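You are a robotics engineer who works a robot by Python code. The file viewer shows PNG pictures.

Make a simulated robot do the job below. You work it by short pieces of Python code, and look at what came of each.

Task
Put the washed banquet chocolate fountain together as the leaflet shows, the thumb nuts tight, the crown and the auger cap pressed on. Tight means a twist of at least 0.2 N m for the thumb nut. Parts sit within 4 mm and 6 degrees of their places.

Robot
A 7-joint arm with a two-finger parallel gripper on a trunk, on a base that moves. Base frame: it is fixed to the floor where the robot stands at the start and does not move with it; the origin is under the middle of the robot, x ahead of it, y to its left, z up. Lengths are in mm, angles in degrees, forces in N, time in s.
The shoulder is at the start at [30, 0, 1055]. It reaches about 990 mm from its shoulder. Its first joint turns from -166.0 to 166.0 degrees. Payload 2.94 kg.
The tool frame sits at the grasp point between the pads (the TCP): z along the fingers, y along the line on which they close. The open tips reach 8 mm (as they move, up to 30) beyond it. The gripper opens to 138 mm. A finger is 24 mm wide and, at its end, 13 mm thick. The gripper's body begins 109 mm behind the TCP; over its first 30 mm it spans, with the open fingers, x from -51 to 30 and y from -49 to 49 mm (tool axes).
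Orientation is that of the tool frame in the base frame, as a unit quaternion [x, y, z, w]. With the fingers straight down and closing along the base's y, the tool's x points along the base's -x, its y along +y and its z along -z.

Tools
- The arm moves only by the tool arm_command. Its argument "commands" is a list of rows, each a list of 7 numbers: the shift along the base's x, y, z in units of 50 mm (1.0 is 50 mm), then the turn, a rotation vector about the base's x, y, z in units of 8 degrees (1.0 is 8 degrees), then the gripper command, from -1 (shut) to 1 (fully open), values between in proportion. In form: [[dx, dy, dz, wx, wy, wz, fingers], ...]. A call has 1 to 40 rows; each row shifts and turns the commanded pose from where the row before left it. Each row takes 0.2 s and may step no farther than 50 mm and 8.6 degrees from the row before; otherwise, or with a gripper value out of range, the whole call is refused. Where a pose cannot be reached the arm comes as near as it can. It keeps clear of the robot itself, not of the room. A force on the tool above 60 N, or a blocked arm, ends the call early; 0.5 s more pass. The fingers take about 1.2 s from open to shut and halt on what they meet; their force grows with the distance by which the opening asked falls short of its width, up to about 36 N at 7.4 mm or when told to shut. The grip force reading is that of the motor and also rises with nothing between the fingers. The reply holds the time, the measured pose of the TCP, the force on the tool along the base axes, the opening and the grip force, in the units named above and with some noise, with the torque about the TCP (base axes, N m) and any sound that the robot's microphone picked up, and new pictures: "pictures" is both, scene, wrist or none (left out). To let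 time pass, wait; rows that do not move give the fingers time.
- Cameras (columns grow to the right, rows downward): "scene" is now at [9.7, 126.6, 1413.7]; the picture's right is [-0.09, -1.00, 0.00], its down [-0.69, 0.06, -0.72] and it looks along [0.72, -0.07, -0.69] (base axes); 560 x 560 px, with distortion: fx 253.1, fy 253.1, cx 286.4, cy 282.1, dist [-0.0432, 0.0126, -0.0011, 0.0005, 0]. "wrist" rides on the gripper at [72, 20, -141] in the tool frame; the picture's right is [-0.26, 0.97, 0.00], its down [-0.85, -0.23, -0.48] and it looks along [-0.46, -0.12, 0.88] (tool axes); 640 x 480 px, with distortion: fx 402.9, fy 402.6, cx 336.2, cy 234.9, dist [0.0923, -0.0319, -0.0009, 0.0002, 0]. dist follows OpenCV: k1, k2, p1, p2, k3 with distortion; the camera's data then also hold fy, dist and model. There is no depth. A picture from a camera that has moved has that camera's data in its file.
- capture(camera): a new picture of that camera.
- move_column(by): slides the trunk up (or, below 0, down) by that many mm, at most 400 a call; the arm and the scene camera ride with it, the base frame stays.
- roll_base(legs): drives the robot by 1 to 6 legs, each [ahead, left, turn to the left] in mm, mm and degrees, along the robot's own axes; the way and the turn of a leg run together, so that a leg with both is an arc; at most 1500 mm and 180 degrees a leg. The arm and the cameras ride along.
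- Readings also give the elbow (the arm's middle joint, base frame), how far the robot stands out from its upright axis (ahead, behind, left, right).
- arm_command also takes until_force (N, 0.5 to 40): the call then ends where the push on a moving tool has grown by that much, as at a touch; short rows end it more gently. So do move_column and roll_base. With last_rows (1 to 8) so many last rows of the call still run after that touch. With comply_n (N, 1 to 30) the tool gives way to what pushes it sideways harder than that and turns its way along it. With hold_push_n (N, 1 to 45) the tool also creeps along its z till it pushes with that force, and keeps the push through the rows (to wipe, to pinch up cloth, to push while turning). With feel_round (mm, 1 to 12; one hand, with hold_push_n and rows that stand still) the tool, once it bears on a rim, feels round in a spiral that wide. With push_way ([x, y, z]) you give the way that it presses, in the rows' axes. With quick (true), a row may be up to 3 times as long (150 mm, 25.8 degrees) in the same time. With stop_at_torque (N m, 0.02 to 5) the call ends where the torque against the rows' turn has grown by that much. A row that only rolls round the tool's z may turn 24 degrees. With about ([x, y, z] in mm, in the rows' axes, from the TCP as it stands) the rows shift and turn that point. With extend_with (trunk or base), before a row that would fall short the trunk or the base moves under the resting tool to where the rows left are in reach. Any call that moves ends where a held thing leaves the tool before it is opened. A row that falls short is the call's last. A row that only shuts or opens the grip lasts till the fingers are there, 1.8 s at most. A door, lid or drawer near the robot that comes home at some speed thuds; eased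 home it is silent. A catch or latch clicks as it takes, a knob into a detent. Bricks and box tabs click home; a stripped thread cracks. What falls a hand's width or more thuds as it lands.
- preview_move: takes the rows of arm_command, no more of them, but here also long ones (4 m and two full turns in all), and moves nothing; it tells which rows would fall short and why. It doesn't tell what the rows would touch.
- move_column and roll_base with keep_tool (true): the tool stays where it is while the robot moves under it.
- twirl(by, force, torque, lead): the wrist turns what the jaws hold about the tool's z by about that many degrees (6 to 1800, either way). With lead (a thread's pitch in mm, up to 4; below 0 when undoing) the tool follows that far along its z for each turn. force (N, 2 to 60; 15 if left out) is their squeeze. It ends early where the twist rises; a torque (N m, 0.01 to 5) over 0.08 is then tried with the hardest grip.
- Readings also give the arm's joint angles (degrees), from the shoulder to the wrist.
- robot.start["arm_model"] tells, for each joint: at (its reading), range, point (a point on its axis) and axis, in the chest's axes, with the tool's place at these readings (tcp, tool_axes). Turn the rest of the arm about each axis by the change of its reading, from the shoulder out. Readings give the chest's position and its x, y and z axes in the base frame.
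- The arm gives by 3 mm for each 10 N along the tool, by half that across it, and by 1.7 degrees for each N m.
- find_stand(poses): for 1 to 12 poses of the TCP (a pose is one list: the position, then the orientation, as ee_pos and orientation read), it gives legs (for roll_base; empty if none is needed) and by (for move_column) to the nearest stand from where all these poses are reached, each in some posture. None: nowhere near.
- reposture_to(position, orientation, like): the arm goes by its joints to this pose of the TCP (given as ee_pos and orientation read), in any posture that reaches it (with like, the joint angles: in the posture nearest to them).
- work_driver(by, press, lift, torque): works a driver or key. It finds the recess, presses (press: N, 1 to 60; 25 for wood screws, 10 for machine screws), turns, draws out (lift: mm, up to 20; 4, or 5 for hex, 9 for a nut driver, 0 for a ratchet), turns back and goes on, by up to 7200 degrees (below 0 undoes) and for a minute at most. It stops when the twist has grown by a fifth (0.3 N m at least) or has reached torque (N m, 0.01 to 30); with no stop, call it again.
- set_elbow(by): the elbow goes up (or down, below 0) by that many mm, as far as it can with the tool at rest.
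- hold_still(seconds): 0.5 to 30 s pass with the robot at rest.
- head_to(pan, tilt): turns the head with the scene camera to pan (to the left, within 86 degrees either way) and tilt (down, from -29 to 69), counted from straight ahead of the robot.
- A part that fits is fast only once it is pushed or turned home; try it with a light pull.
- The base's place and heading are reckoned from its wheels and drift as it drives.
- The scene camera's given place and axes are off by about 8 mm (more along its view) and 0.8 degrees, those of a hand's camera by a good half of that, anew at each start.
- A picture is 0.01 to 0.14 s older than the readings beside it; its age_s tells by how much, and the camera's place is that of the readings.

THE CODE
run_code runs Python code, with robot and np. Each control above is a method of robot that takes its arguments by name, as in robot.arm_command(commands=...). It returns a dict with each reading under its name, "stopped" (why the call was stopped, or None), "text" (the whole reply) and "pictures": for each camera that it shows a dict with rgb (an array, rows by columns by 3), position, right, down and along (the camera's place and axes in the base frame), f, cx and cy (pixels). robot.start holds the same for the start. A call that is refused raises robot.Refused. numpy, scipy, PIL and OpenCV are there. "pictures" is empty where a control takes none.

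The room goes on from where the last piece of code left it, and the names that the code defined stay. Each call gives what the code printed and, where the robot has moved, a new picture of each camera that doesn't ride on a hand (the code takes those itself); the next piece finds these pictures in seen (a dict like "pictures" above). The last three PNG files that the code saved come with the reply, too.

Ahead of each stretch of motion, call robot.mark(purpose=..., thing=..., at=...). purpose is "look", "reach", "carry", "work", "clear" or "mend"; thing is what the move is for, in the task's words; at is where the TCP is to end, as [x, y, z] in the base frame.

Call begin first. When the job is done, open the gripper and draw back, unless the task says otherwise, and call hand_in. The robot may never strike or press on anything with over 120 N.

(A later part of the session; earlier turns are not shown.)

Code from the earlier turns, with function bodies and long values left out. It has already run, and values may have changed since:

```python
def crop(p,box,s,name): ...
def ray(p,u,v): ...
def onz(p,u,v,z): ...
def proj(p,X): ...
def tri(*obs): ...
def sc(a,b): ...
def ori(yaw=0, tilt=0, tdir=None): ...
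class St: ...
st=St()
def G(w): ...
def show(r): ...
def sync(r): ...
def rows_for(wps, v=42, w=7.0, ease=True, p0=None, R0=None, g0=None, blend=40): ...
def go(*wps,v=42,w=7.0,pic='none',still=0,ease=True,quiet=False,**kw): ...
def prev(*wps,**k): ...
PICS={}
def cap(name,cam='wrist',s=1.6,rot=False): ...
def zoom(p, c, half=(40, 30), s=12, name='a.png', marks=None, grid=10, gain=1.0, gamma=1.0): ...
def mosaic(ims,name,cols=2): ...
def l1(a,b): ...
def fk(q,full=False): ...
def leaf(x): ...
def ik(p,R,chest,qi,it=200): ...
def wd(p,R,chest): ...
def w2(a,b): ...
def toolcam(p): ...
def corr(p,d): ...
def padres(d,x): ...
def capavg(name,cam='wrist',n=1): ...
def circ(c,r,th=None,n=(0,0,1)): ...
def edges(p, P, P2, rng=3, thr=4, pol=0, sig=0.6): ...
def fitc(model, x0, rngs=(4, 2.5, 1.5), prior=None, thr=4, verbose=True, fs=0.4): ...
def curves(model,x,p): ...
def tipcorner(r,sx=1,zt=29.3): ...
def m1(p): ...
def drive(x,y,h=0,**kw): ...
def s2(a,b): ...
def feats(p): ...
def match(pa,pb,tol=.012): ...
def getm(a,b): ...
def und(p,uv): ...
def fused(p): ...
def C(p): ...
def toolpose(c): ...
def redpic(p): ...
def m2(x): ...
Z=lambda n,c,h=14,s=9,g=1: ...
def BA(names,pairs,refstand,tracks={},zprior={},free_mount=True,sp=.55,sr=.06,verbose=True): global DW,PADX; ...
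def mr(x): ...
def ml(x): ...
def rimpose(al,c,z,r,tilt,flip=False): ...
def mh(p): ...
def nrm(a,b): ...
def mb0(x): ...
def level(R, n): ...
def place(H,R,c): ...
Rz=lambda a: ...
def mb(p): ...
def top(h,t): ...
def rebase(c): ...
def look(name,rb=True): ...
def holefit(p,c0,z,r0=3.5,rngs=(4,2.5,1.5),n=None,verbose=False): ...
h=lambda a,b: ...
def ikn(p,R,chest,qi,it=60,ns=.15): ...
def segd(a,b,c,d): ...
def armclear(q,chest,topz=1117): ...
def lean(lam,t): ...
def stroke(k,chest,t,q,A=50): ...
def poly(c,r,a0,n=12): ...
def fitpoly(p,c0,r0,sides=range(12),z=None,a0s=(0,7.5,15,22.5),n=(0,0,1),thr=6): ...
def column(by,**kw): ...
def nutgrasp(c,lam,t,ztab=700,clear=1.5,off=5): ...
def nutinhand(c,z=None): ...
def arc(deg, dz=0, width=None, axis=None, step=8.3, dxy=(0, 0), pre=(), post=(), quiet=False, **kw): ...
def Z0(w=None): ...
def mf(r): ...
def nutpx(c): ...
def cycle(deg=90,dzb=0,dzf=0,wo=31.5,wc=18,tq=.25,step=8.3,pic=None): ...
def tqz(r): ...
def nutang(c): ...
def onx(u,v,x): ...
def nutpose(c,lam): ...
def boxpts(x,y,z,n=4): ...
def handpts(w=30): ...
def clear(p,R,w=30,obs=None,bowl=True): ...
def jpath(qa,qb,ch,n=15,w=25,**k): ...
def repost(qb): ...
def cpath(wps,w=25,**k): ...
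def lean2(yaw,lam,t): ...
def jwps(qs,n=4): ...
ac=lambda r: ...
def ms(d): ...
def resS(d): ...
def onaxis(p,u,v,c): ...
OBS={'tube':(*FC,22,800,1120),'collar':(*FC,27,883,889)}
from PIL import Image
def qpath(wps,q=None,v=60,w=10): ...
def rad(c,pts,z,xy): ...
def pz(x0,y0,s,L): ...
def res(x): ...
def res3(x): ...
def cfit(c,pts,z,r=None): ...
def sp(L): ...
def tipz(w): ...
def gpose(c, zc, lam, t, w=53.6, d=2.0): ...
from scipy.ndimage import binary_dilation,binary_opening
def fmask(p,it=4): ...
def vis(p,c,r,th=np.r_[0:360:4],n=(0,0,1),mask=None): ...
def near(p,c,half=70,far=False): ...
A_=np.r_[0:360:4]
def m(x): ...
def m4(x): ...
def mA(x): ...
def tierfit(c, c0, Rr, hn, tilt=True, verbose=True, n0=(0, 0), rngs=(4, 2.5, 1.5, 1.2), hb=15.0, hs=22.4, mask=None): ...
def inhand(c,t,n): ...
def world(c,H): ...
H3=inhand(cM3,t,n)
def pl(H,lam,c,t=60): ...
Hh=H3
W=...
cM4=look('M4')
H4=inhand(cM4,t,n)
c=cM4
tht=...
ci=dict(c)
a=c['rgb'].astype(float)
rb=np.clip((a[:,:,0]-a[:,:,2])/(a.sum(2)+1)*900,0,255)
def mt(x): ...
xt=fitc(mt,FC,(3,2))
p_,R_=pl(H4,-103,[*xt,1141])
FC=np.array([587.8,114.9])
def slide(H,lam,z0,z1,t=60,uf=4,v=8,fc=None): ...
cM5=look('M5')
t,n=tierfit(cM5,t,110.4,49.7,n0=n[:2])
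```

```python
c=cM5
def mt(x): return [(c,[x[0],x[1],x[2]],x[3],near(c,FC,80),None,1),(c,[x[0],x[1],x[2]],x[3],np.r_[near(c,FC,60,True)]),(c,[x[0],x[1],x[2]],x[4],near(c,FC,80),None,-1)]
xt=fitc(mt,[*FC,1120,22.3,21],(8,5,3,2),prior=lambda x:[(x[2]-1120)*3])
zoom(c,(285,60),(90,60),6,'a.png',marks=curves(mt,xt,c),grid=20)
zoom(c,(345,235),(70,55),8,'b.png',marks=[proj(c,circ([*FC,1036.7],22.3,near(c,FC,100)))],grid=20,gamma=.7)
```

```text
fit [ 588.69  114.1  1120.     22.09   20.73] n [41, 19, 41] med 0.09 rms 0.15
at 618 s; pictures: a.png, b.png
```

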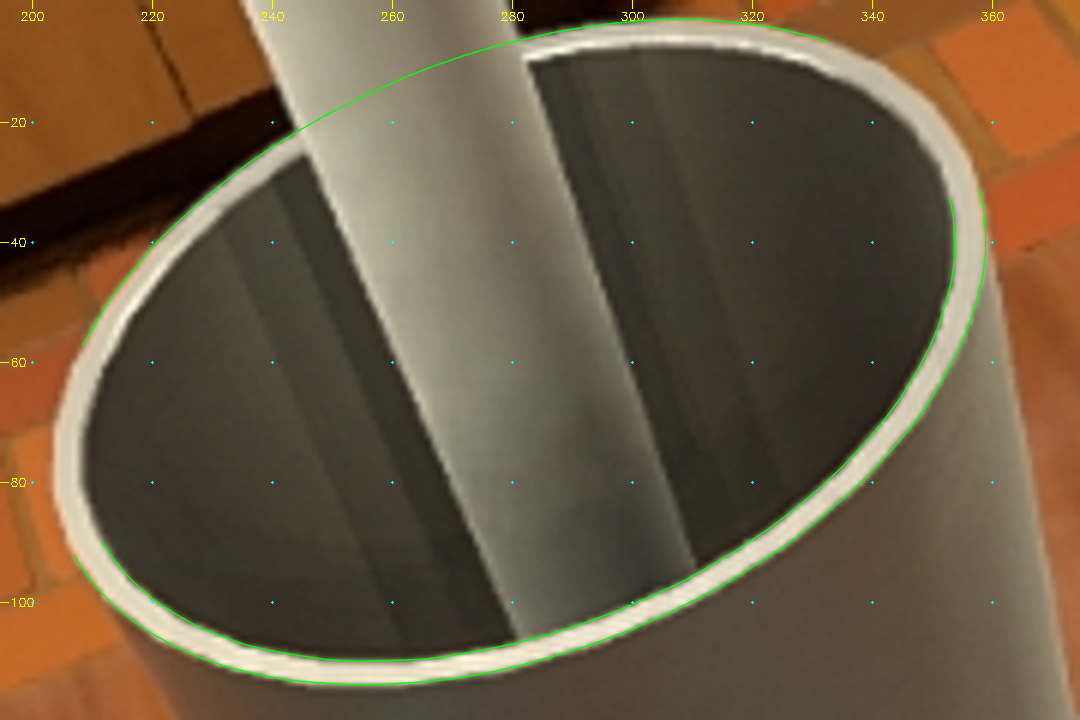

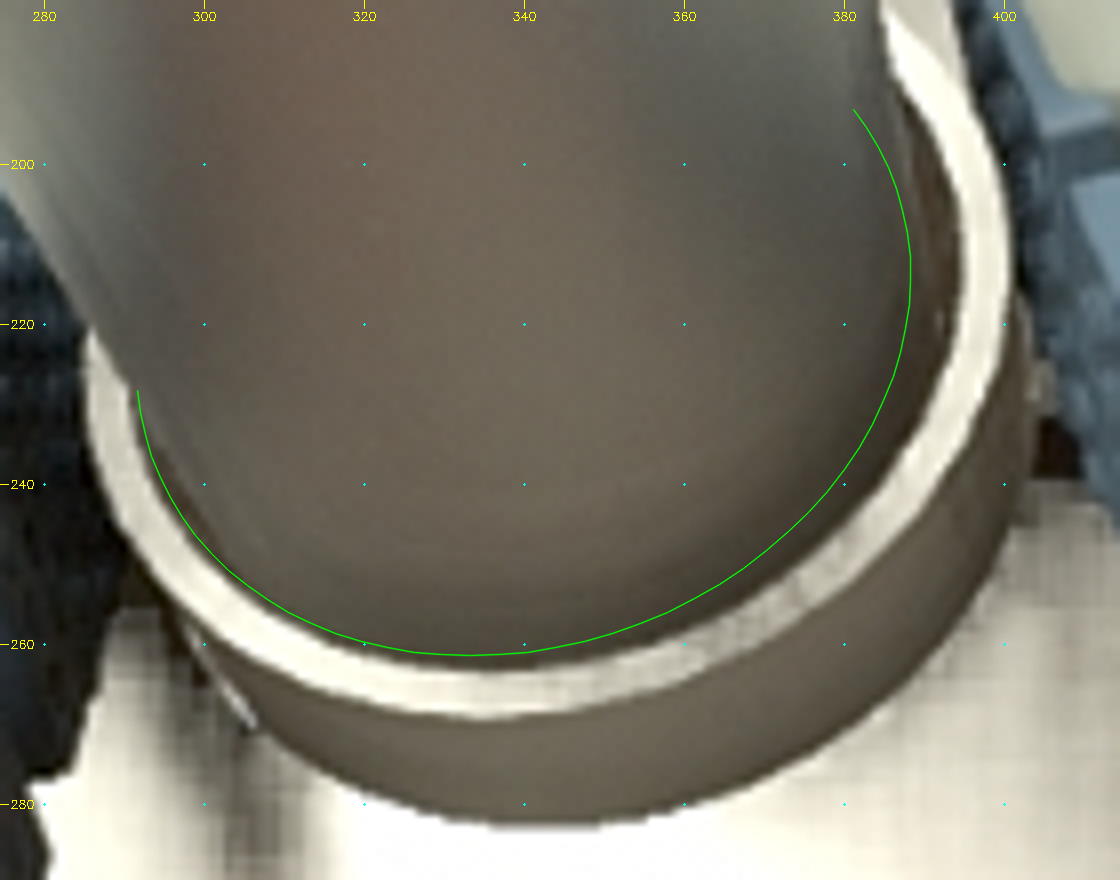

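```python
FC=np.array([588.3,115.3])
r=slide(H4,-103,1030,906,uf=7,v=6,fc=[588.5,115.8])
cM6=look('M6');t,n=world(cM6,H4);print(t,n)
t,n=tierfit(cM6,t,110.4,49.7,n0=n[:2]);print(inhand(cM6,t,n))
Image.fromarray(PICS['M6']['rgb']).save('b.png')
```

```text
t 623.7 stop stopped in row 25: the force on the tool changed by as much as was asked; the commanded pose now lies on the row's line, as far along as the tool got | p [584.5, 98.7, 923.6] z [ 0.192  0.842 -0.504] yaw -102.7 | F [0.0, -0.9, -3.6] T [-0.06, 0.03, -0.02] | w 52.7 gf 35.0 | J [77.6, 70.1, 43.6, 116.8, 10.7, 40.1, 47.2]
   >> ["joints allow a turn about the tool's z of: [160.0, -280.0]", "stopped in row 25: the force on the tool changed by as much as was asked; the commanded pose now lies on the row's line, as far along as the tool got"]
[587.71344714 115.74597747 910.61828138] [3.03868985e-05 5.28588774e-04 9.99999860e-01]
fit [587.72 115.77 910.5   -0.     0.  ] n [60, 50, 51, 26] med 0.17 rms 0.25
(array([-1.88438579, -0.16367449, 21.59939299]), array([ 0.86527592,  0.00297335, -0.50128708]))
at 624 s; pictures: scene, b.png
```

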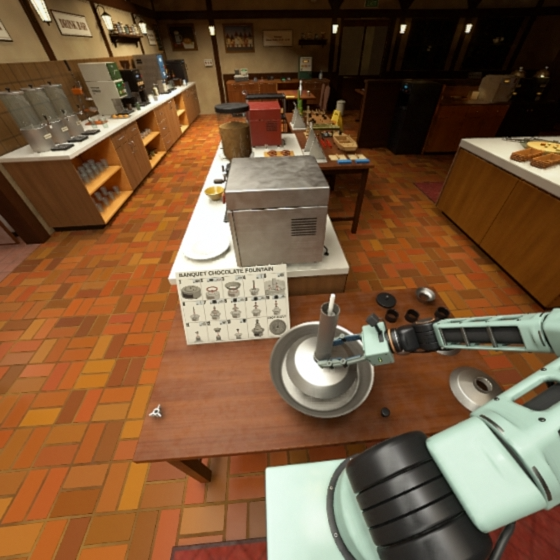

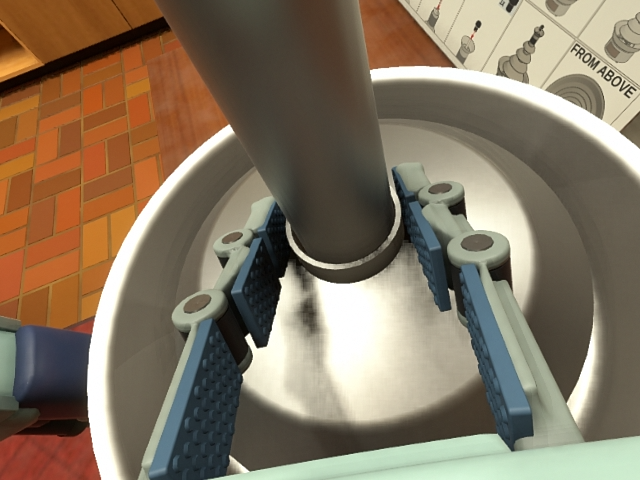

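```python
def bk(lam): return np.array([np.cos(np.radians(lam)),np.sin(np.radians(lam)),0])
OBS['t1']=(*FC,84,862,882);OBS['t1b']=(*FC,110,850,865)
OBS['T4']=(720.6,-247.3,55,700,715);OBS['T4n']=(720.6,-247.3,27,700,740);OBS['cap']=(466,-86,14,700,730)
SA=np.array([692.5,-136.]);gA,RA=gpose(SA,709,-150,60,50,5)
pc=st.p+bk(-103)*62+[0,0,14]
W=[(pc,st.R,72),([610,-95,925],lean(-122,60),72),(gA+[-22,-16,62],RA,72)]
print(cpath(W+[(gA,RA,66)],72));prev(*W,(gA,RA,66))
```

```text
{'tube': 14, 'collar': 16, 'rod': 106, 't1': 19, 't1b': 36, 'T4': 6, 'T4n': 25, 'cap': 98, 'bowl': -15}
every row is in reach
at 624 s; pictures: scene
```

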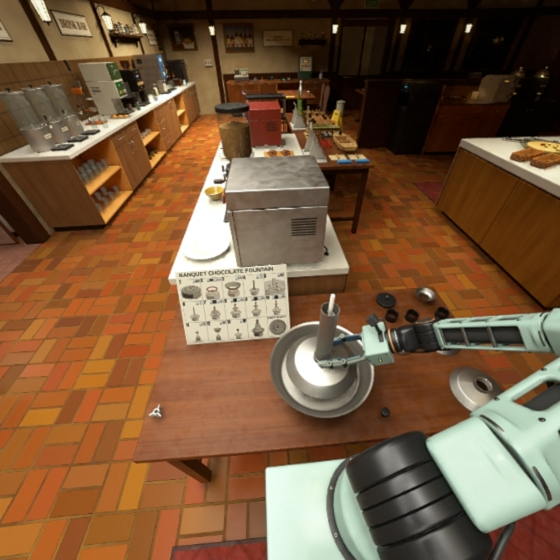

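```python
OBS['bowl']=(*FC,161,700,862);OBS['T4']=(720.6,-247.3,55,700,703);OBS['T4k']=(720.6,-247.3,46,700,716)
def cp(W,w): return cpath(W,w,bowl=False)
gA,RA=gpose(SA,709,-155,60,50,5)
W=[(pc,st.R,72),([612,-100,925],lean(-124,60),72),(gA+[-20,-16,62],RA,72)]
print(cp(W+[(gA,RA,66)],72));prev(*W,(gA,RA,66))
```

```text
{'tube': 14, 'collar': 16, 'rod': 107, 't1': 19, 't1b': 36, 'T4': 15, 'T4n': 27, 'cap': 85, 'bowl': 22, 'T4k': 10}
every row is in reach
at 624 s; pictures: scene
```

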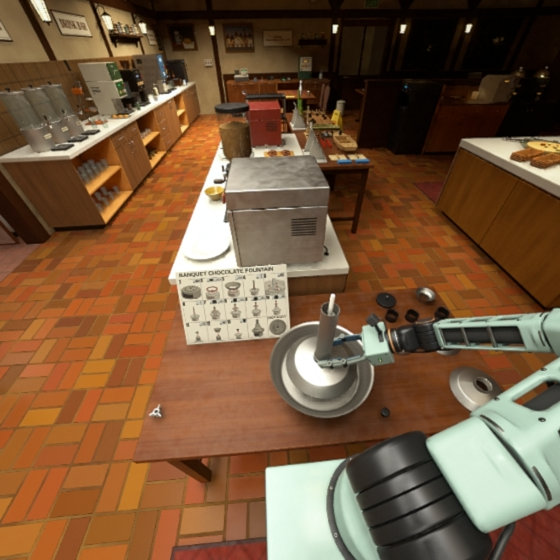

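```python
def release(thing,lam,w=68,b=62,up=14):
    pc=st.p+bk(lam)*b+[0,0,up]
    robot.mark(purpose='clear',thing=thing,at=[float(x) for x in pc])
    go((st.p,st.R,w),quiet=True)
    return go((st.p+(pc-st.p)*.35+[0,0,2],st.R,w+2),(pc,st.R,w+4),v=26,quiet=True)
release('largest tier',-103)
robot.mark(purpose='reach',thing='first spacer',at=[float(x) for x in gA])
r=go(*W[1:],still=2)
c=cN1=look('N1')
Image.fromarray(PICS['N1']['rgb']).save('b.png')
def spfit(c,c0,zb=None,h=33.,ro=25.5,ri=23.3,free=True,rngs=(4,3,2,1.5),thr=2.5,verbose=True):
    # c0: top centre guess. zb: known bottom z (on table)
    c0=np.array(c0,float);m1=binary_dilation(fmask(c,1),iterations=1)
    tb=vis(c,c0-[0,0,h],ro,near(c,c0,75),mask=m1);tn=vis(c,c0,ro,near(c,c0,70),mask=m1);tf=vis(c,c0,ro,near(c,c0,85,True),mask=m1);ti=vis(c,c0,ri,A_,mask=m1)
    def m(x):
        t=np.array(x[:3]);b=np.array([x[0],x[1],zb]) if zb is not None else t-[0,0,h]
        a,b_=(x[3],x[4]) if free else (ro,ri)
        return [(c,b,a,tb),(c,t,a,tf),(c,t,a,tn,None,1),(c,t,b_,ti,None,-1)]
    x=fitc(m,[*c0,ro,ri] if free else list(c0),rngs,thr=thr,verbose=verbose);spfit.m=m;spfit.x=x;return x
x=spfit(c,[*SA,733],700)
zoom(c,proj(c,[*SA,720])[0],(60,60),8,'a.png',marks=curves(spfit.m,x,c),gamma=.55)
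```

```text
t 628.3 stop None | p [659.2, -157.9, 796.7] z [ 0.782  0.374 -0.499] yaw -154.6 | F [-0.2, -1.1, 0.2] T [0.02, 0.01, 0.04] | w 71.2 gf 0.0 | J [95.9, 92.3, 43.4, 95.1, 26.6, 23.8, 41.1]
   >> ['mean force: [0.03, 0.03, -0.22]', "joints allow a turn about the tool's z of: [160.0, -280.0]"]
fit [ 694.91 -133.93  732.84   25.81   23.92] n [38, 31, 36, 90] med 0.38 rms 0.79
at 628 s; pictures: scene, b.png, a.png
```

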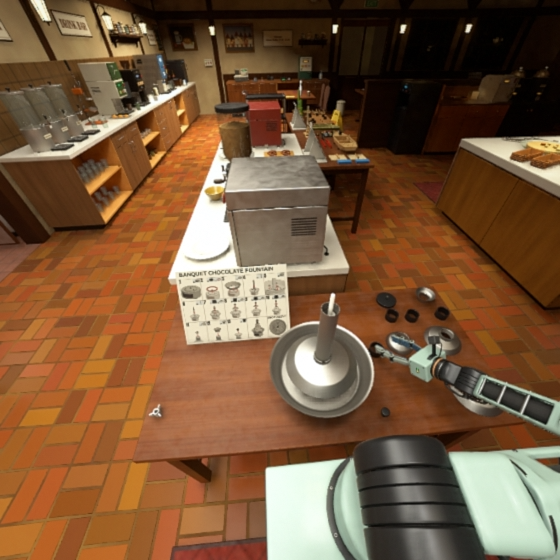

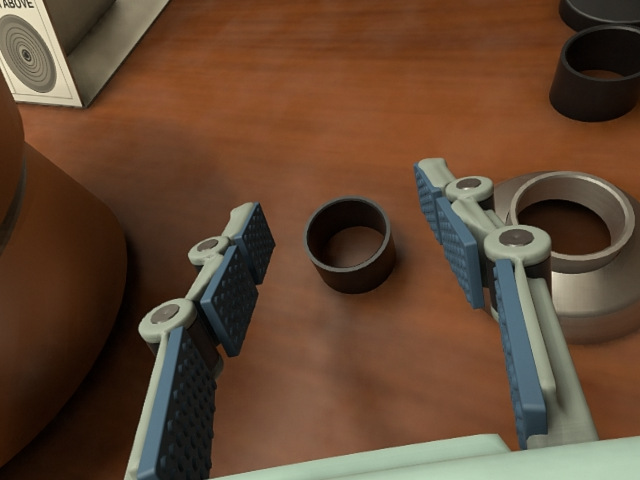

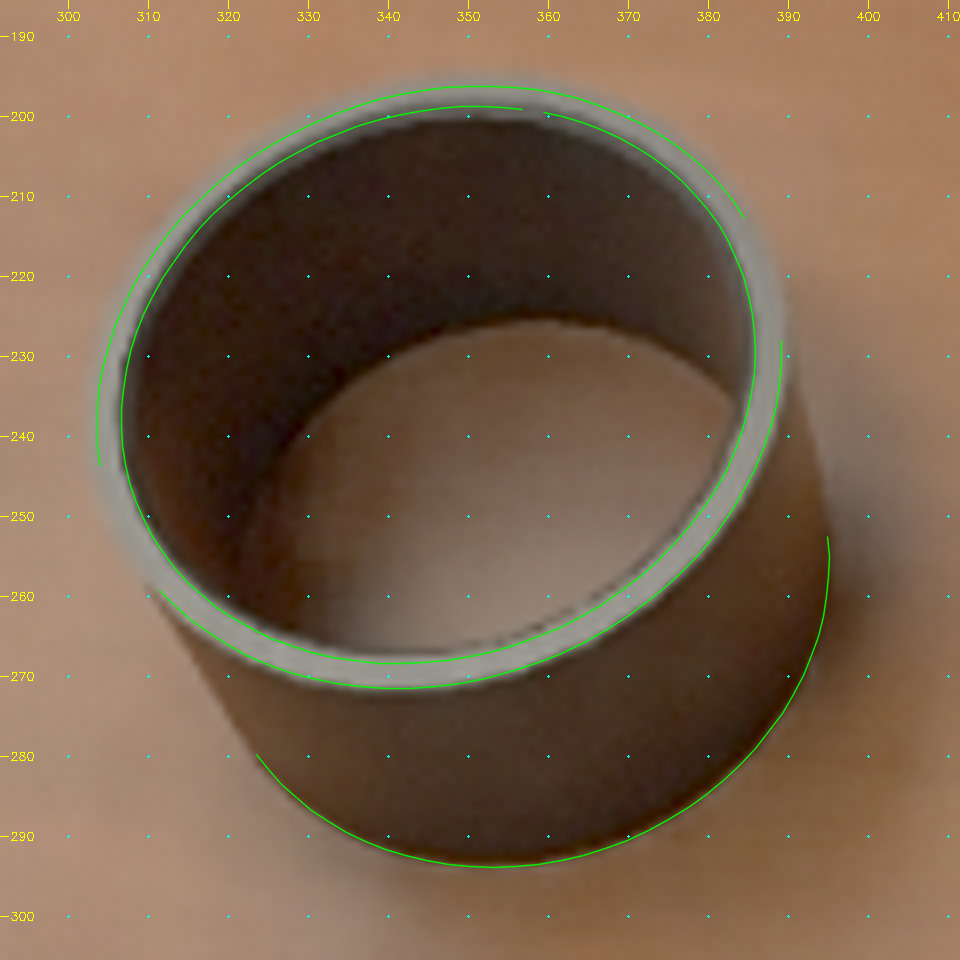

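```python
def spfit(c,c0,zb=None,h=33.,ro=26.3,ri=23.3,free=True,rngs=(4,3,2,1.5),thr=2.5,verbose=True,inner=True):
    c0=np.array(c0,float);m1=binary_dilation(fmask(c,1)&(c['rgb'][:,:,2].astype(int)>c['rgb'][:,:,0].astype(int)+8),iterations=2)
    tb=vis(c,c0-[0,0,h],ro,near(c,c0,60),mask=m1);tn=vis(c,c0,ro,near(c,c0,60),mask=m1);ti=vis(c,c0,ri,near(c,c0,100,True),mask=m1)
    def m(x):
        t=np.array(x[:3]);b=np.array([x[0],x[1],zb]) if zb is not None else t-[0,0,h]
        a,b_=(x[3],x[4]) if free else (ro,ri)
        return [(c,b,a,tb),(c,t,a,tn,None,1),(c,t,b_,ti,None,-1)]+([(c,b,b_,near(c,c0,40,True))] if inner else [])
    x=fitc(m,[*c0,ro,ri] if free else list(c0),rngs,thr=thr,verbose=verbose);spfit.m=m;spfit.x=x;return x
x=spfit(c,[694.9,-133.9,733],700)
zoom(c,proj(c,[*SA,720])[0],(60,60),8,'a.png',marks=curves(spfit.m,x,c),gamma=.55)
SA=x[:2];gA,RA=gpose(SA,709,-155,60,52,5)
robot.mark(purpose='reach',thing='first spacer',at=[float(v) for v in gA])
r=go((gA+[-2,-1,26],RA,68),(gA,RA,64),v=16,quiet=True)
r=go((gA,RA,'shut'),still=2)
cN2=look('N2',rb=False);Image.fromarray(PICS['N2']['rgb']).save('b.png')
```

```text
fit [ 695.31 -133.66  732.89   26.33   24.  ] n [31, 31, 51, 20] med 0.1 rms 0.16
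t 631.6 stop None | p [680.7, -140.1, 733.4] z [ 0.788  0.359 -0.5  ] yaw -155.3 | F [0.0, -0.3, 0.3] T [-0.01, -0.03, 0.02] | w 52.3 gf 34.9 | J [92.6, 101.9, 43.3, 87.4, 26.2, 22.0, 37.1]
   >> ['mean force: [-0.29, 0.24, 0.08]', "joints allow a turn about the tool's z of: [160.0, -260.0]"]
at 632 s; pictures: scene, a.png, b.png
```

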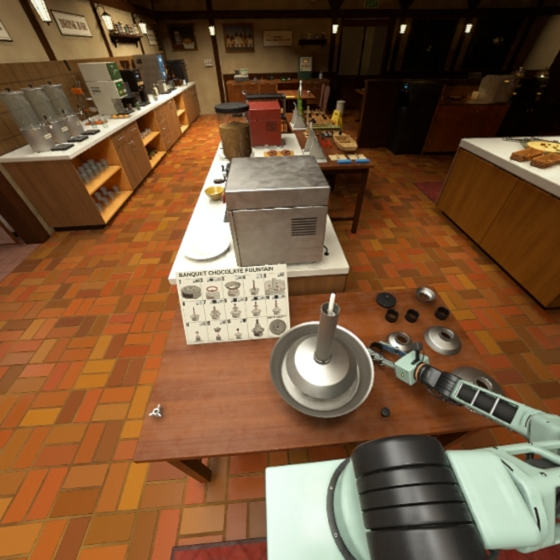

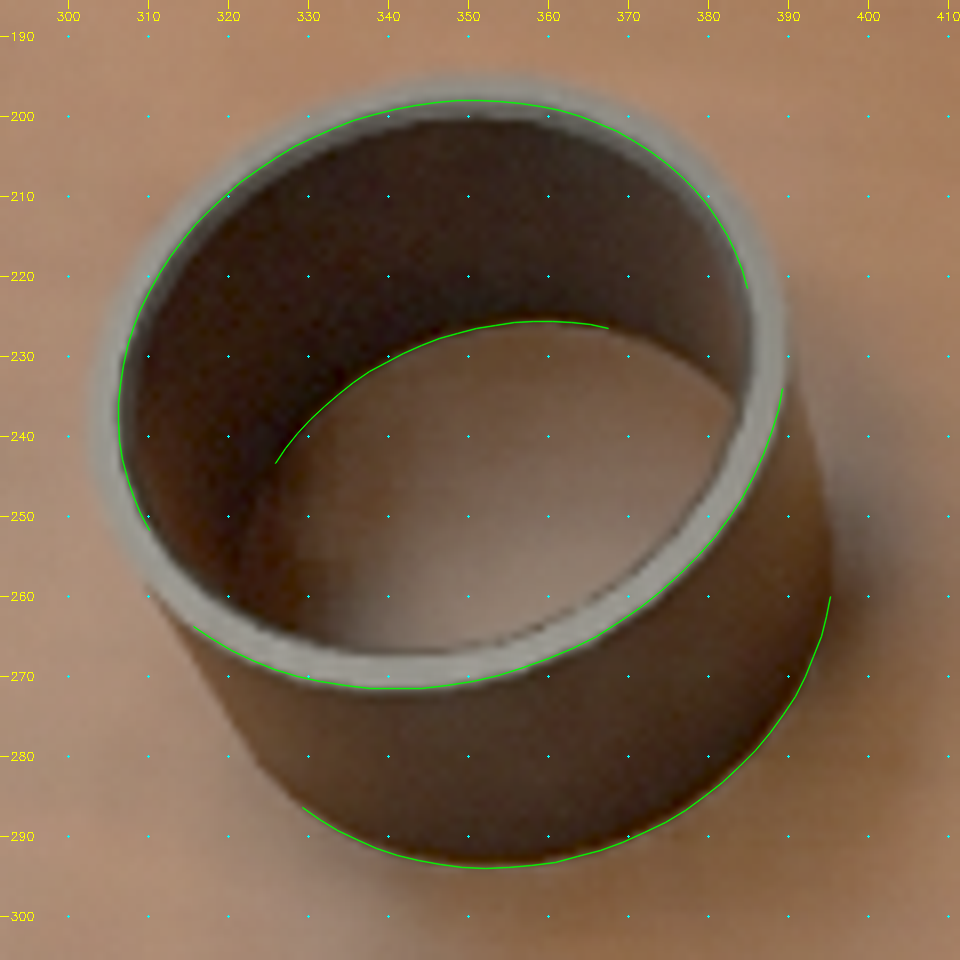

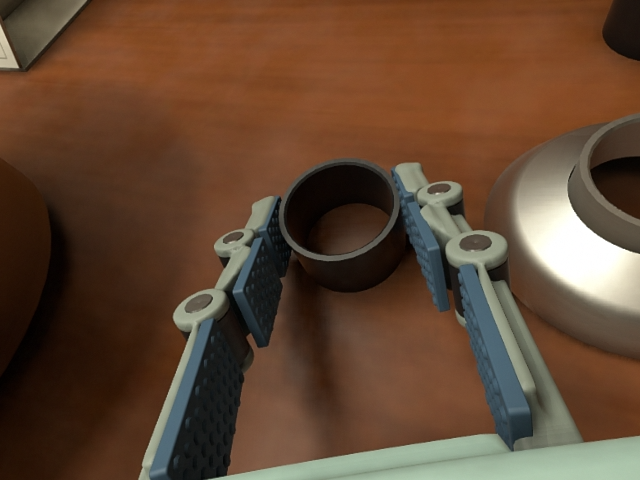

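```python
c=cN2;x=spfit(c,[*SA,733],700,ri=24)
HA=inhand(c,x[:3],np.array([0,0,1.]));print(HA)
W=[pl(HA,-155,[SA[0],SA[1]-2,790]),pl(HA,-140,[672,-120,930]),pl(HA,-110,[603,55,1205]),pl(HA,-103,[*FC,1216]),pl(HA,-103,[*FC,1195])]
print(cp(W,52));prev(*W)
robot.mark(purpose='carry',thing='first spacer',at=[float(v) for v in pl(HA,-103,[*FC,943.5])[0]])
r=go(*W,v=36,w=6,quiet=True)
r=go(pl(HA,-103,[*FC,1159]),v=14,still=2)
c=cN3=look('N3');t,n=world(c,HA);print(t,n)
x=spfit(c,t,free=False,ri=24,ro=26.35)
zoom(c,(345,215),(75,70),7,'a.png',marks=[proj(c,circ([*FC,1119.6],22.3)),proj(c,circ([*FC,1165.7],5))]+curves(spfit.m,x,c),grid=20,gamma=.7)
```

```text
fit [ 694.19 -133.65  732.81   26.22   23.89] n [26, 30, 51, 19] med 0.11 rms 0.16
(array([ 7.11404789,  0.16339504, 13.57343674]), array([ 0.86671229,  0.00289128, -0.49880001]))
{'tube': 47, 'collar': 163, 'rod': 21, 't1': 119, 't1b': 106, 'T4': 33, 'T4n': 38, 'cap': 92, 'bowl': 56, 'T4k': 28}
every row is in reach
t 637.3 stop None | p [583.5, 100.5, 1159.3] z [ 0.204  0.842 -0.5  ] yaw -103.4 | F [-0.2, 0.6, -0.8] T [0.02, -0.01, -0.03] | w 52.3 gf 35.2 | J [92.4, 39.1, 66.5, 122.8, 26.1, 59.4, 59.3]
   >> ['mean force: [0.37, -0.26, -0.47]', "joints allow a turn about the tool's z of: [130.0, -310.0]"]
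[ 587.50623584  115.65408293 1158.07857083] [-7.66798928e-04  2.32702629e-03  9.99996998e-01]
fit [ 587.53  116.21 1157.41] n [31, 29, 51, 21] med 0.11 rms 0.19
at 637 s; pictures: scene, a.png
```

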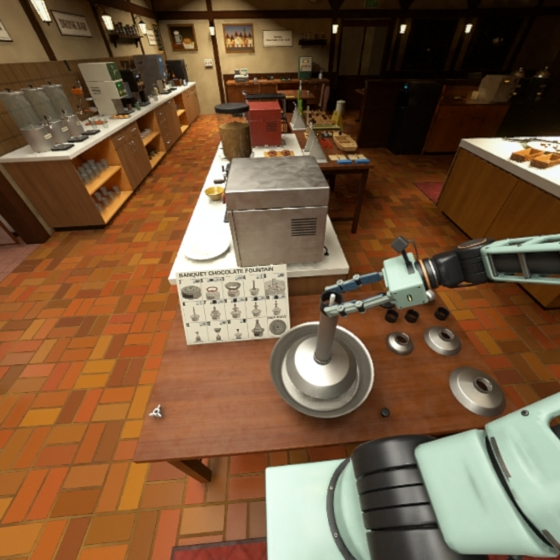

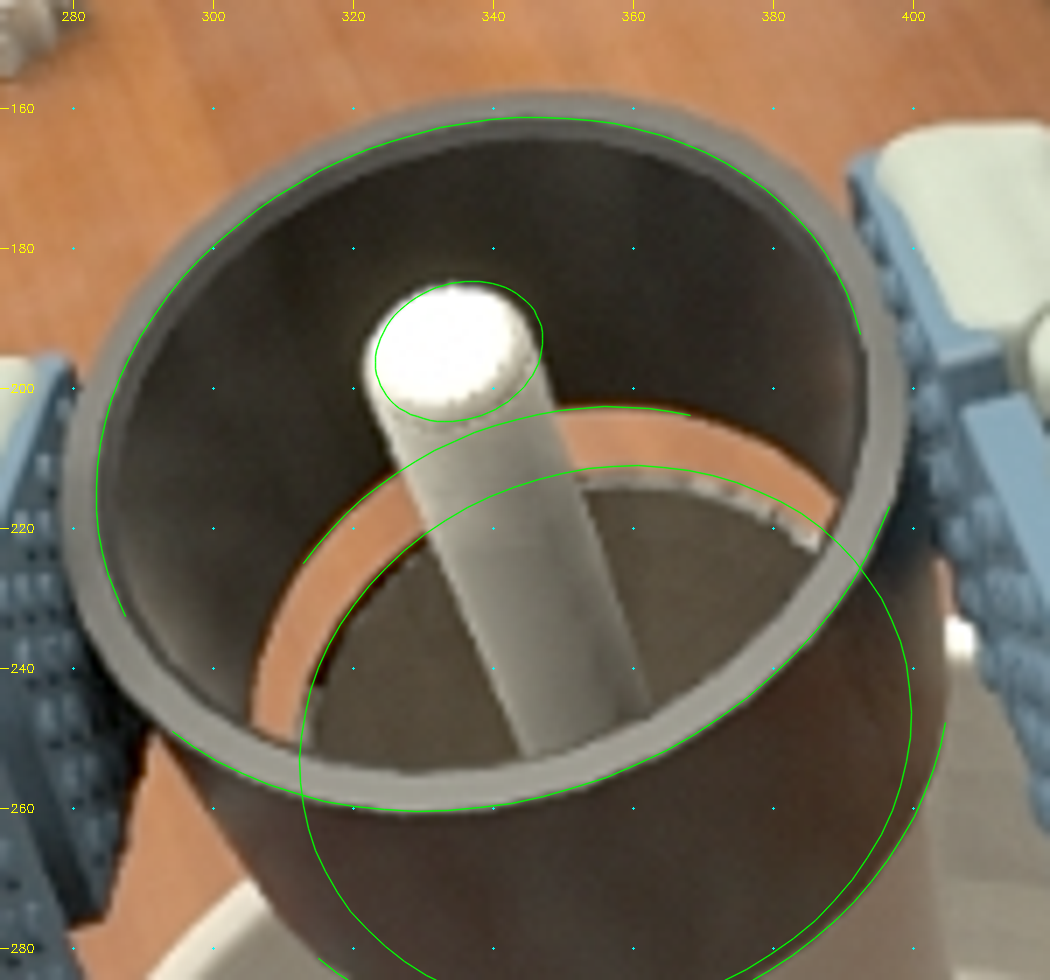

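```python
FC=np.array([588.0,115.4])
r=slide(HA,-103,1154,939,uf=7,v=8)
c=cN4=look('N4');t,n=world(c,HA);print(t,n)
Image.fromarray(PICS['N4']['rgb']).save('b.png')
```

```text
t 646.8 stop stopped in row 30: the force on the tool changed by as much as was asked; the commanded pose now lies on the row's line, as far along as the tool got | p [583.7, 100.4, 945.5] z [ 0.195  0.845 -0.498] yaw -102.8 | F [0.4, -1.0, 0.4] T [0.02, 0.0, 0.02] | w 52.3 gf 34.6 | J [78.0, 66.7, 44.8, 118.4, 13.2, 41.2, 47.2]
   >> ["joints allow a turn about the tool's z of: [160.0, -280.0]", "stopped in row 30: the force on the tool changed by as much as was asked; the commanded pose now lies on the row's line, as far along as the tool got"]
[587.95652917 114.63896786 944.71937796] [-9.79450220e-04  7.90795170e-04  9.99999208e-01]
at 647 s; pictures: scene, b.png
```

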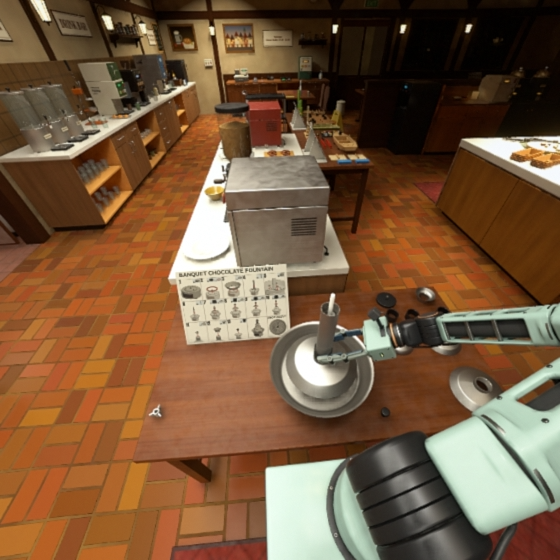

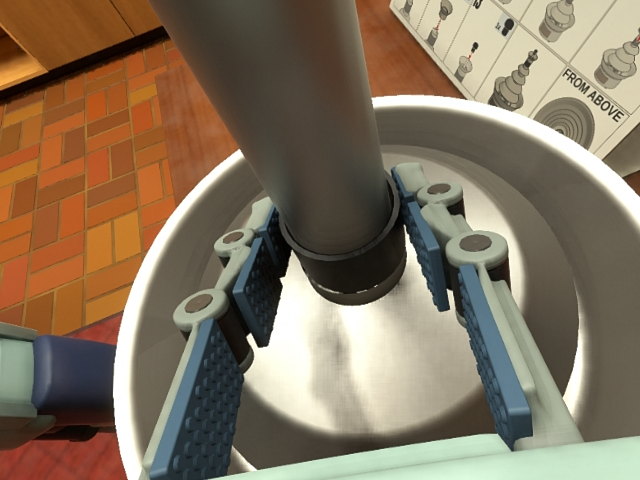

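```python
OBS['sp']=(*FC,26.5,880,944)
T2=np.array([510.5,-442.]);g2,R2=gpose(T2,733.5,-192,60)
pc=st.p+bk(-103)*62+[0,0,14]
W=[(pc,st.R,72),([545,-150,925],lean(-135,60),72),(g2+[-14,3,55],R2,72)]
print(cp(W+[(g2,R2,66)],72));prev(*W,(g2,R2,66));q=qpath(W+[(g2,R2,66)],v=100,w=20)
```

```text
{'tube': 13, 'collar': 36, 'rod': 98, 't1': 41, 't1b': 58, 'T4': 191, 'T4n': 180, 'cap': 165, 'bowl': 50, 'T4k': 186, 'sp': 9}
every row is in reach
[567.  14. 955.] [ 76.  59.  31. 113.  26.  54.  34.] 0.0
[555. -74. 939.] [ 78.  58.  19. 109.  38.  59.  26.] 0.0
[ 543. -160.  921.] [ 81.  60.  11. 103.  49.  62.  23.] 0.0
[ 524. -242.  889.] [84. 65.  7. 98. 60. 61. 21.] 0.0
[ 505. -324.  857.] [87. 70.  5. 92. 72. 60. 21.] 0.0
[ 486. -405.  825.] [89. 76.  4. 85. 85. 56. 22.] 0.0
[ 493. -438.  759.] [87. 87.  3. 73. 91. 54. 23.] 0.0
at 647 s; pictures: scene
```

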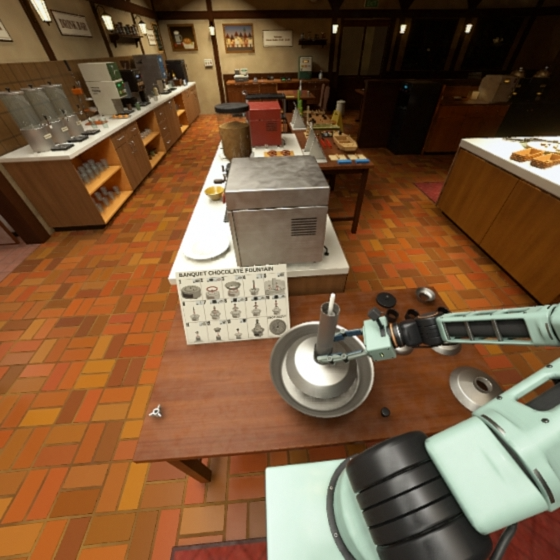

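```python
release('first spacer',-103)
robot.mark(purpose='reach',thing='second tier',at=[float(x) for x in g2])
r=go(*W[1:],still=2);print(r['elbow'])
c=cO1=look('O1')
def tiertab(c,c0,Rr,zt,half=180,rngs=(6,4,2.5,1.5,1.2)):
    n0=np.array([c0[0],c0[1],zt]);tr=vis(c,[*n0[:2],700],Rr,np.r_[0:360:3] if half==180 else near(c,n0,half))
    def m(x): return [(c,[x[0],x[1],700.5],x[2],tr),(c,[x[0],x[1],x[3]],x[4],A_,None,1),(c,[x[0],x[1],x[3]],x[5],A_,None,-1),
                  (c,[x[0],x[1],x[6]],x[4],near(c,n0,55)),(c,[x[0],x[1],x[7]],x[5],near(c,n0,50,True))]
    x=fitc(m,[n0[0],n0[1],Rr,zt,26.64,24,zt-15,zt-22.4],rngs);tiertab.m=m;return x
Image.fromarray(PICS['O1']['rgb']).save('b.png')
zoom(c,(360,270),(160,150),3,'a.png',marks=[proj(c,circ([*T2,700],88)),proj(c,circ([*T2,747],26.6))],grid=20)
```

```text
t 652.4 stop None | p [479.3, -434.8, 813.6] z [ 0.85  -0.178 -0.496] yaw 168.2 | F [-0.6, -0.1, -0.2] T [-0.01, -0.01, -0.01] | w 71.1 gf 0.1 | J [116.7, 89.9, 42.2, 82.8, 39.8, 26.7, 41.4]
   >> ['mean force: [0.28, -0.33, 0.38]', "joints allow a turn about the tool's z of: [150.0, -280.0]"]
[80.0, -210.6, 1204.4]
at 652 s; pictures: scene, b.png, a.png
```

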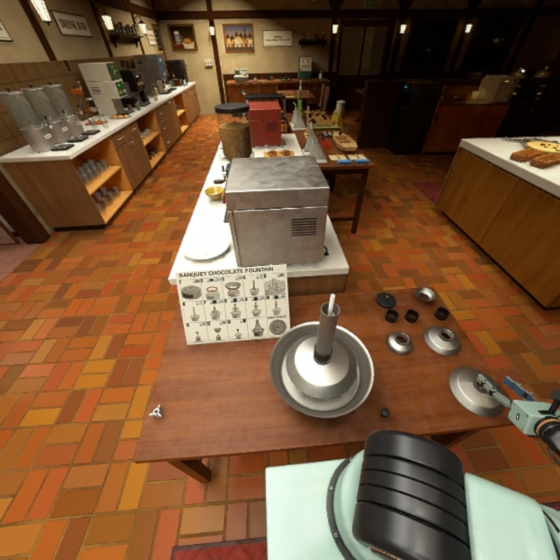

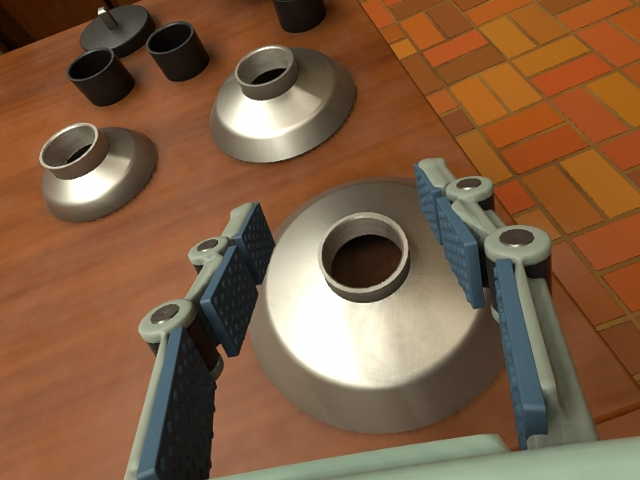

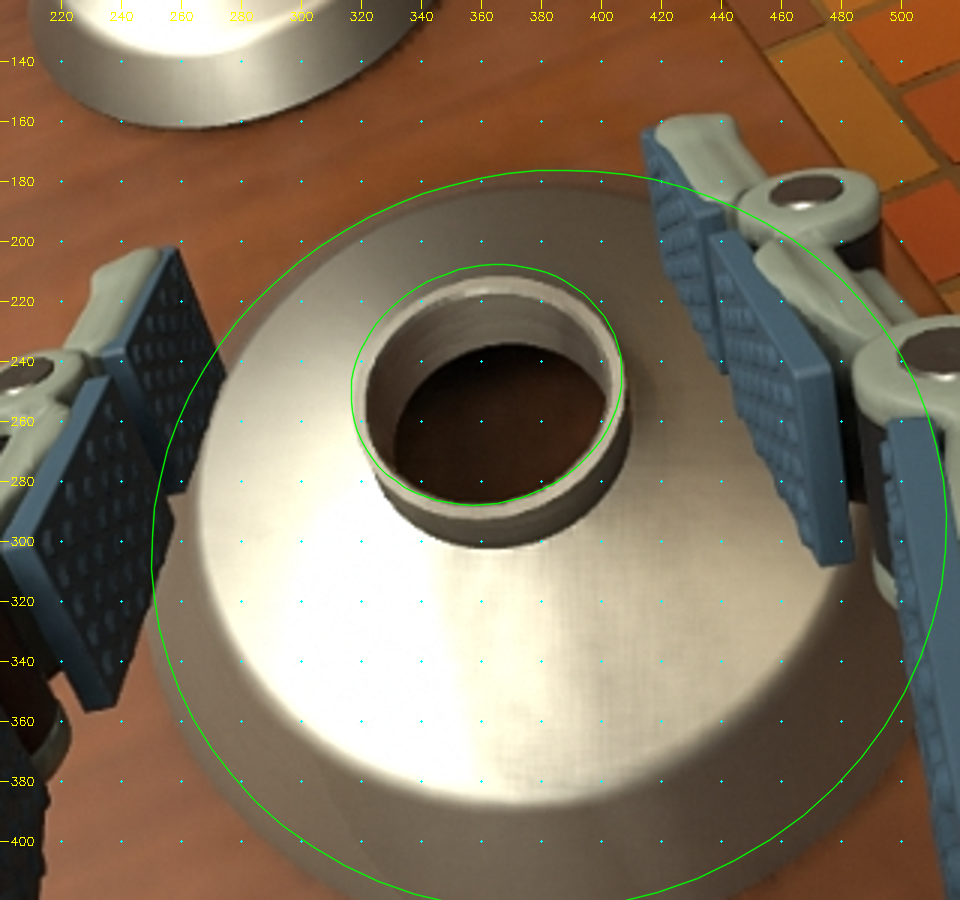

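```python
n0=onz(c,363.5,251.5,747);print(n0)
x2=tiertab(c,n0,91.5,747,half=100);mk=curves(tiertab.m,x2,c)
zoom(c,(375,300),(150,140),3,'a.png',marks=mk,grid=20)
n3=onz(c,265,66,743);print(n3)
x3=tiertab(c,n3,73,743,half=90);mk=curves(tiertab.m,x3,c)
for nm,uv in dict(B=(92,65),C=(170,36)).items():
    t=onz(c,*uv,733);x=spfit(c,t,700,ri=24,inner=False);mk+=curves(spfit.m,x,c)
zoom(c,(205,90),(160,90),4,'b.png',marks=mk,grid=20,gamma=.6)
```

```text
[ 506.06082086 -442.1799252   747.        ]
fit [ 507.85 -441.35   90.18  746.76   26.55   23.94  731.44  723.96] n [24, 74, 75, 28, 26] med 0.1 rms 0.18
[ 714.61243276 -430.31115806  743.        ]
fit [ 718.92 -429.12   72.26  741.51   26.36   23.22  727.46  720.43] n [45, 89, 83, 28, 26] med 0.24 rms 0.4
fit [ 848.02 -262.81  732.31   25.21   23.49] n [31, 31, 51] med 0.18 rms 0.4
fit [ 837.62 -350.15  732.38   25.13   23.37] n [31, 31, 51] med 0.16 rms 0.3
at 652 s; pictures: a.png, b.png
```

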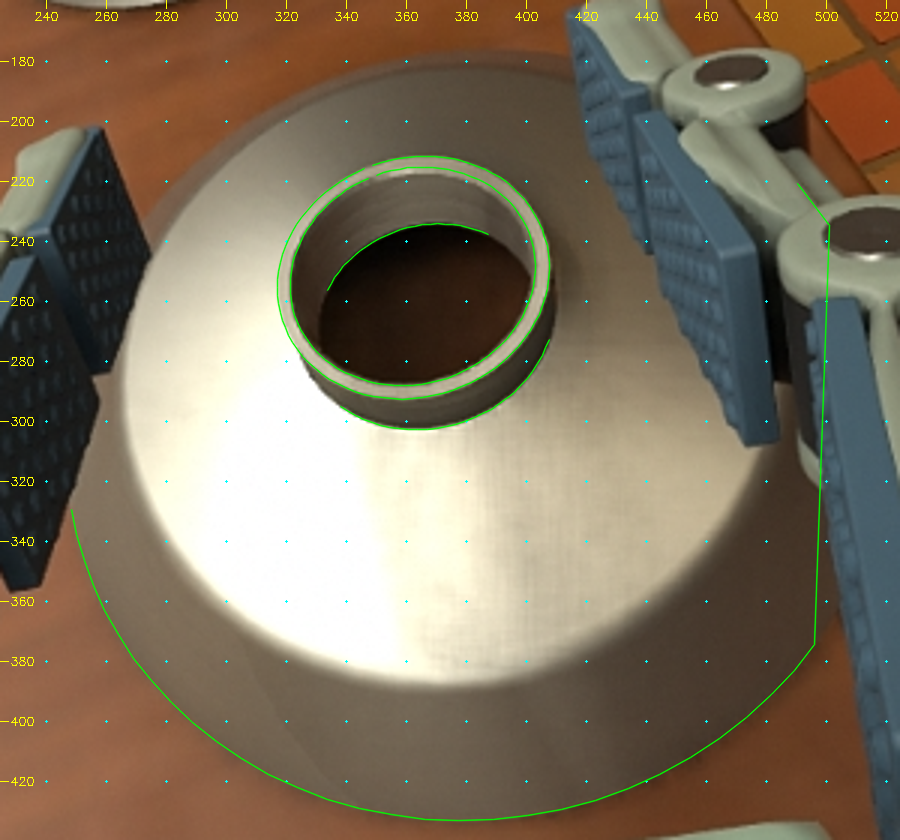

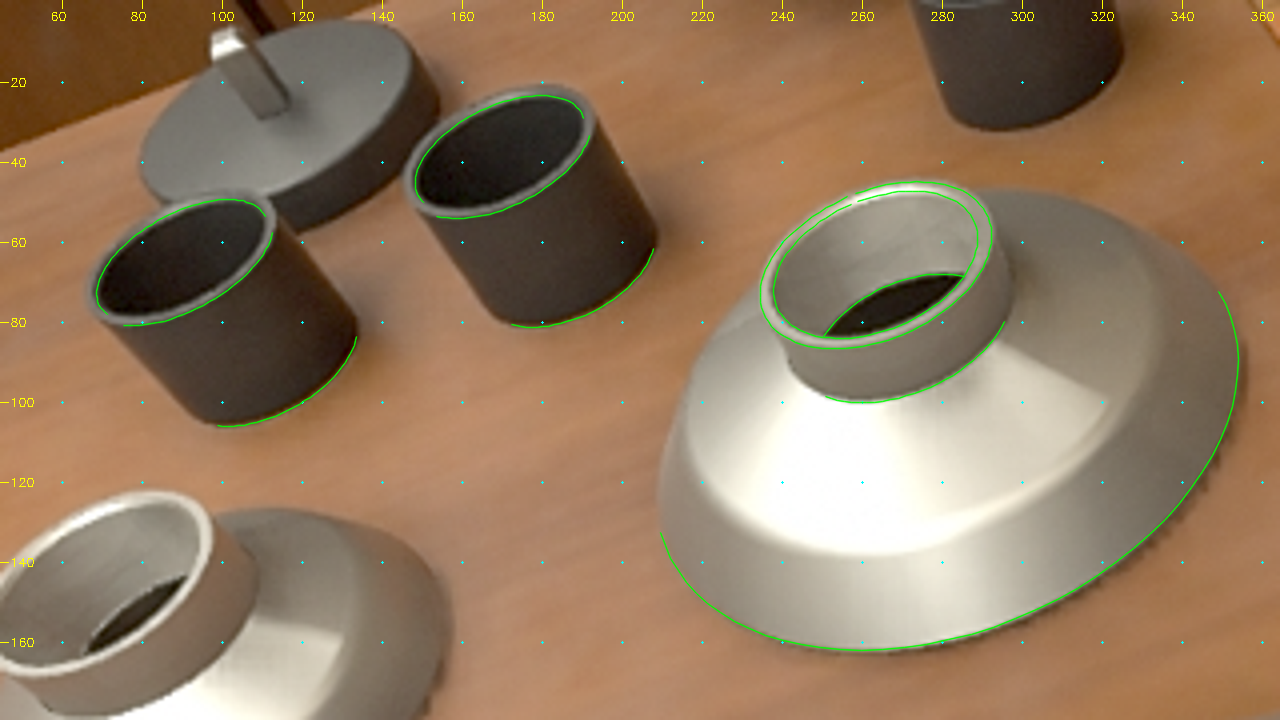

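```python
T2=x2[:2];g2,R2=gpose(T2,733.3,-192,60)
robot.mark(purpose='reach',thing='second tier',at=[float(x) for x in g2])
r=go((g2+[-2,.5,14],R2,66),v=18,quiet=True)
r=go((g2,R2,63),v=5,until_force=5)
if not r['stopped']:
    r=go((g2,R2,'shut'),still=2);print(mf(r))
c=cO2=look('O2',rb=False);Image.fromarray(PICS['O2']['rgb']).save('a.png')
t,n=tierfit(c,[*T2,746.8],90.2,46.3);Hh=inhand(c,t,n);print(Hh)
W=[pl(Hh,-190,[T2[0],T2[1]+3,800]),pl(Hh,-150,[545,-230,1010]),pl(Hh,-116,[574,-25,1228]),pl(Hh,-106,[583,78,1232]),pl(Hh,-103,[*FC,1213]),pl(Hh,-103,[*FC,1195])]
print(cp(W,52));prev(*W)
```

```text
t 654.9 stop None | p [490.3, -438.5, 759.8] z [ 0.845 -0.183 -0.503] yaw 167.8 | F [-0.9, 0.8, -0.5] T [-0.02, 0.0, 0.02] | w 63.6 gf 0.0 | J [113.6, 97.5, 42.0, 74.2, 37.4, 27.5, 41.3]
   >> ["joints allow a turn about the tool's z of: [150.0, -270.0]"]
t 656.1 stop None | p [492.0, -438.2, 758.8] z [ 0.845 -0.183 -0.503] yaw 167.8 | F [-0.1, 0.3, 0.3] T [-0.06, 0.03, -0.05] | w 51.8 gf 35.2 | J [113.5, 97.5, 42.0, 74.1, 37.5, 27.5, 41.3]
   >> ['mean force: [0.22, -0.12, 0.07]', "joints allow a turn about the tool's z of: [150.0, -270.0]"]
[ 0.22 -0.12  0.07]
fit [ 507.35 -441.19  746.67   -0.      0.  ] n [74, 68, 56, 26] med 0.2 rms 0.31
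(array([-2.06222062, -0.3364582 , 20.14513814]), array([ 0.86333649,  0.00088813, -0.5046279 ]))
{'tube': 62, 'collar': 287, 'rod': 26, 't1': 249, 't1b': 241, 'T4': 203, 'T4n': 220, 'cap': 259, 'bowl': 205, 'T4k': 208, 'sp': 237}
every row is in reach
at 656 s; pictures: scene, a.png
```

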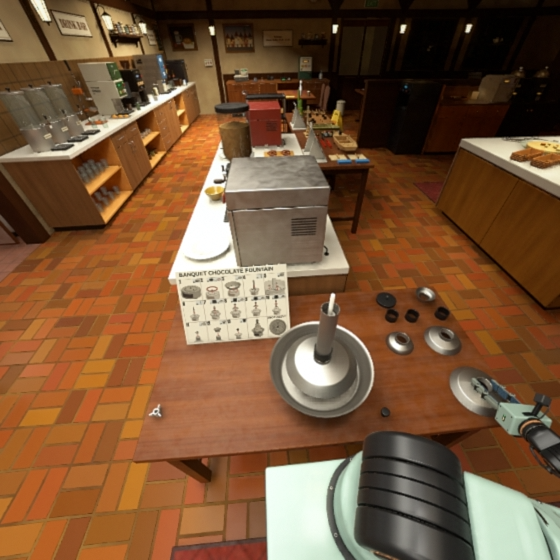

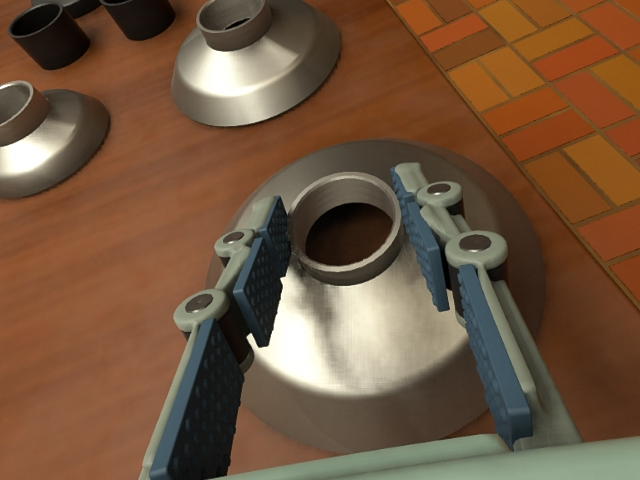

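```python
robot.mark(purpose='carry',thing='second tier',at=[float(v) for v in pl(Hh,-103,[*FC,966.5])[0]])
r=go(*W,v=34,w=6,quiet=True)
r=go(pl(Hh,-103,[*FC,1148]),v=14,still=2)
c=cO3=look('O3');t,n=world(c,Hh);print(t,n);t,n=tierfit(c,t,90.2,46.3,n0=n[:2]);Hh=inhand(c,t,n);print(Hh,n)
zoom(c,(345,215),(75,70),7,'a.png',marks=[proj(c,circ([*FC,1119.6],22.3)),proj(c,circ([*FC,1165.7],5))]+curves(tierfit.m,tierfit.x,c)[1:],grid=20,gamma=.7)
```

```text
t 663.2 stop None | p [586.1, 99.3, 1161.0] z [ 0.199  0.837 -0.51 ] yaw -103.4 | F [-0.5, -0.1, -3.6] T [-0.05, 0.04, 0.0] | w 51.8 gf 35.3 | J [90.3, 36.6, 63.9, 122.0, 28.2, 61.1, 57.9]
   >> ['mean force: [0.33, -0.07, -2.49]', "joints allow a turn about the tool's z of: [130.0, -310.0]"]
[ 589.16038017  114.85244758 1148.51716531] [0.00277683 0.0054796  0.99998113]
fit [5.89160e+02 1.14810e+02 1.14853e+03 0.00000e+00 1.00000e-02] n [81, 71, 90, 26] med 0.16 rms 0.24
(array([-2.07325512, -0.32637311, 20.10611059]), array([ 0.86311714,  0.00103426, -0.50500271])) [0.0028198  0.00502342 0.99998341]
at 663 s; pictures: scene, a.png
```

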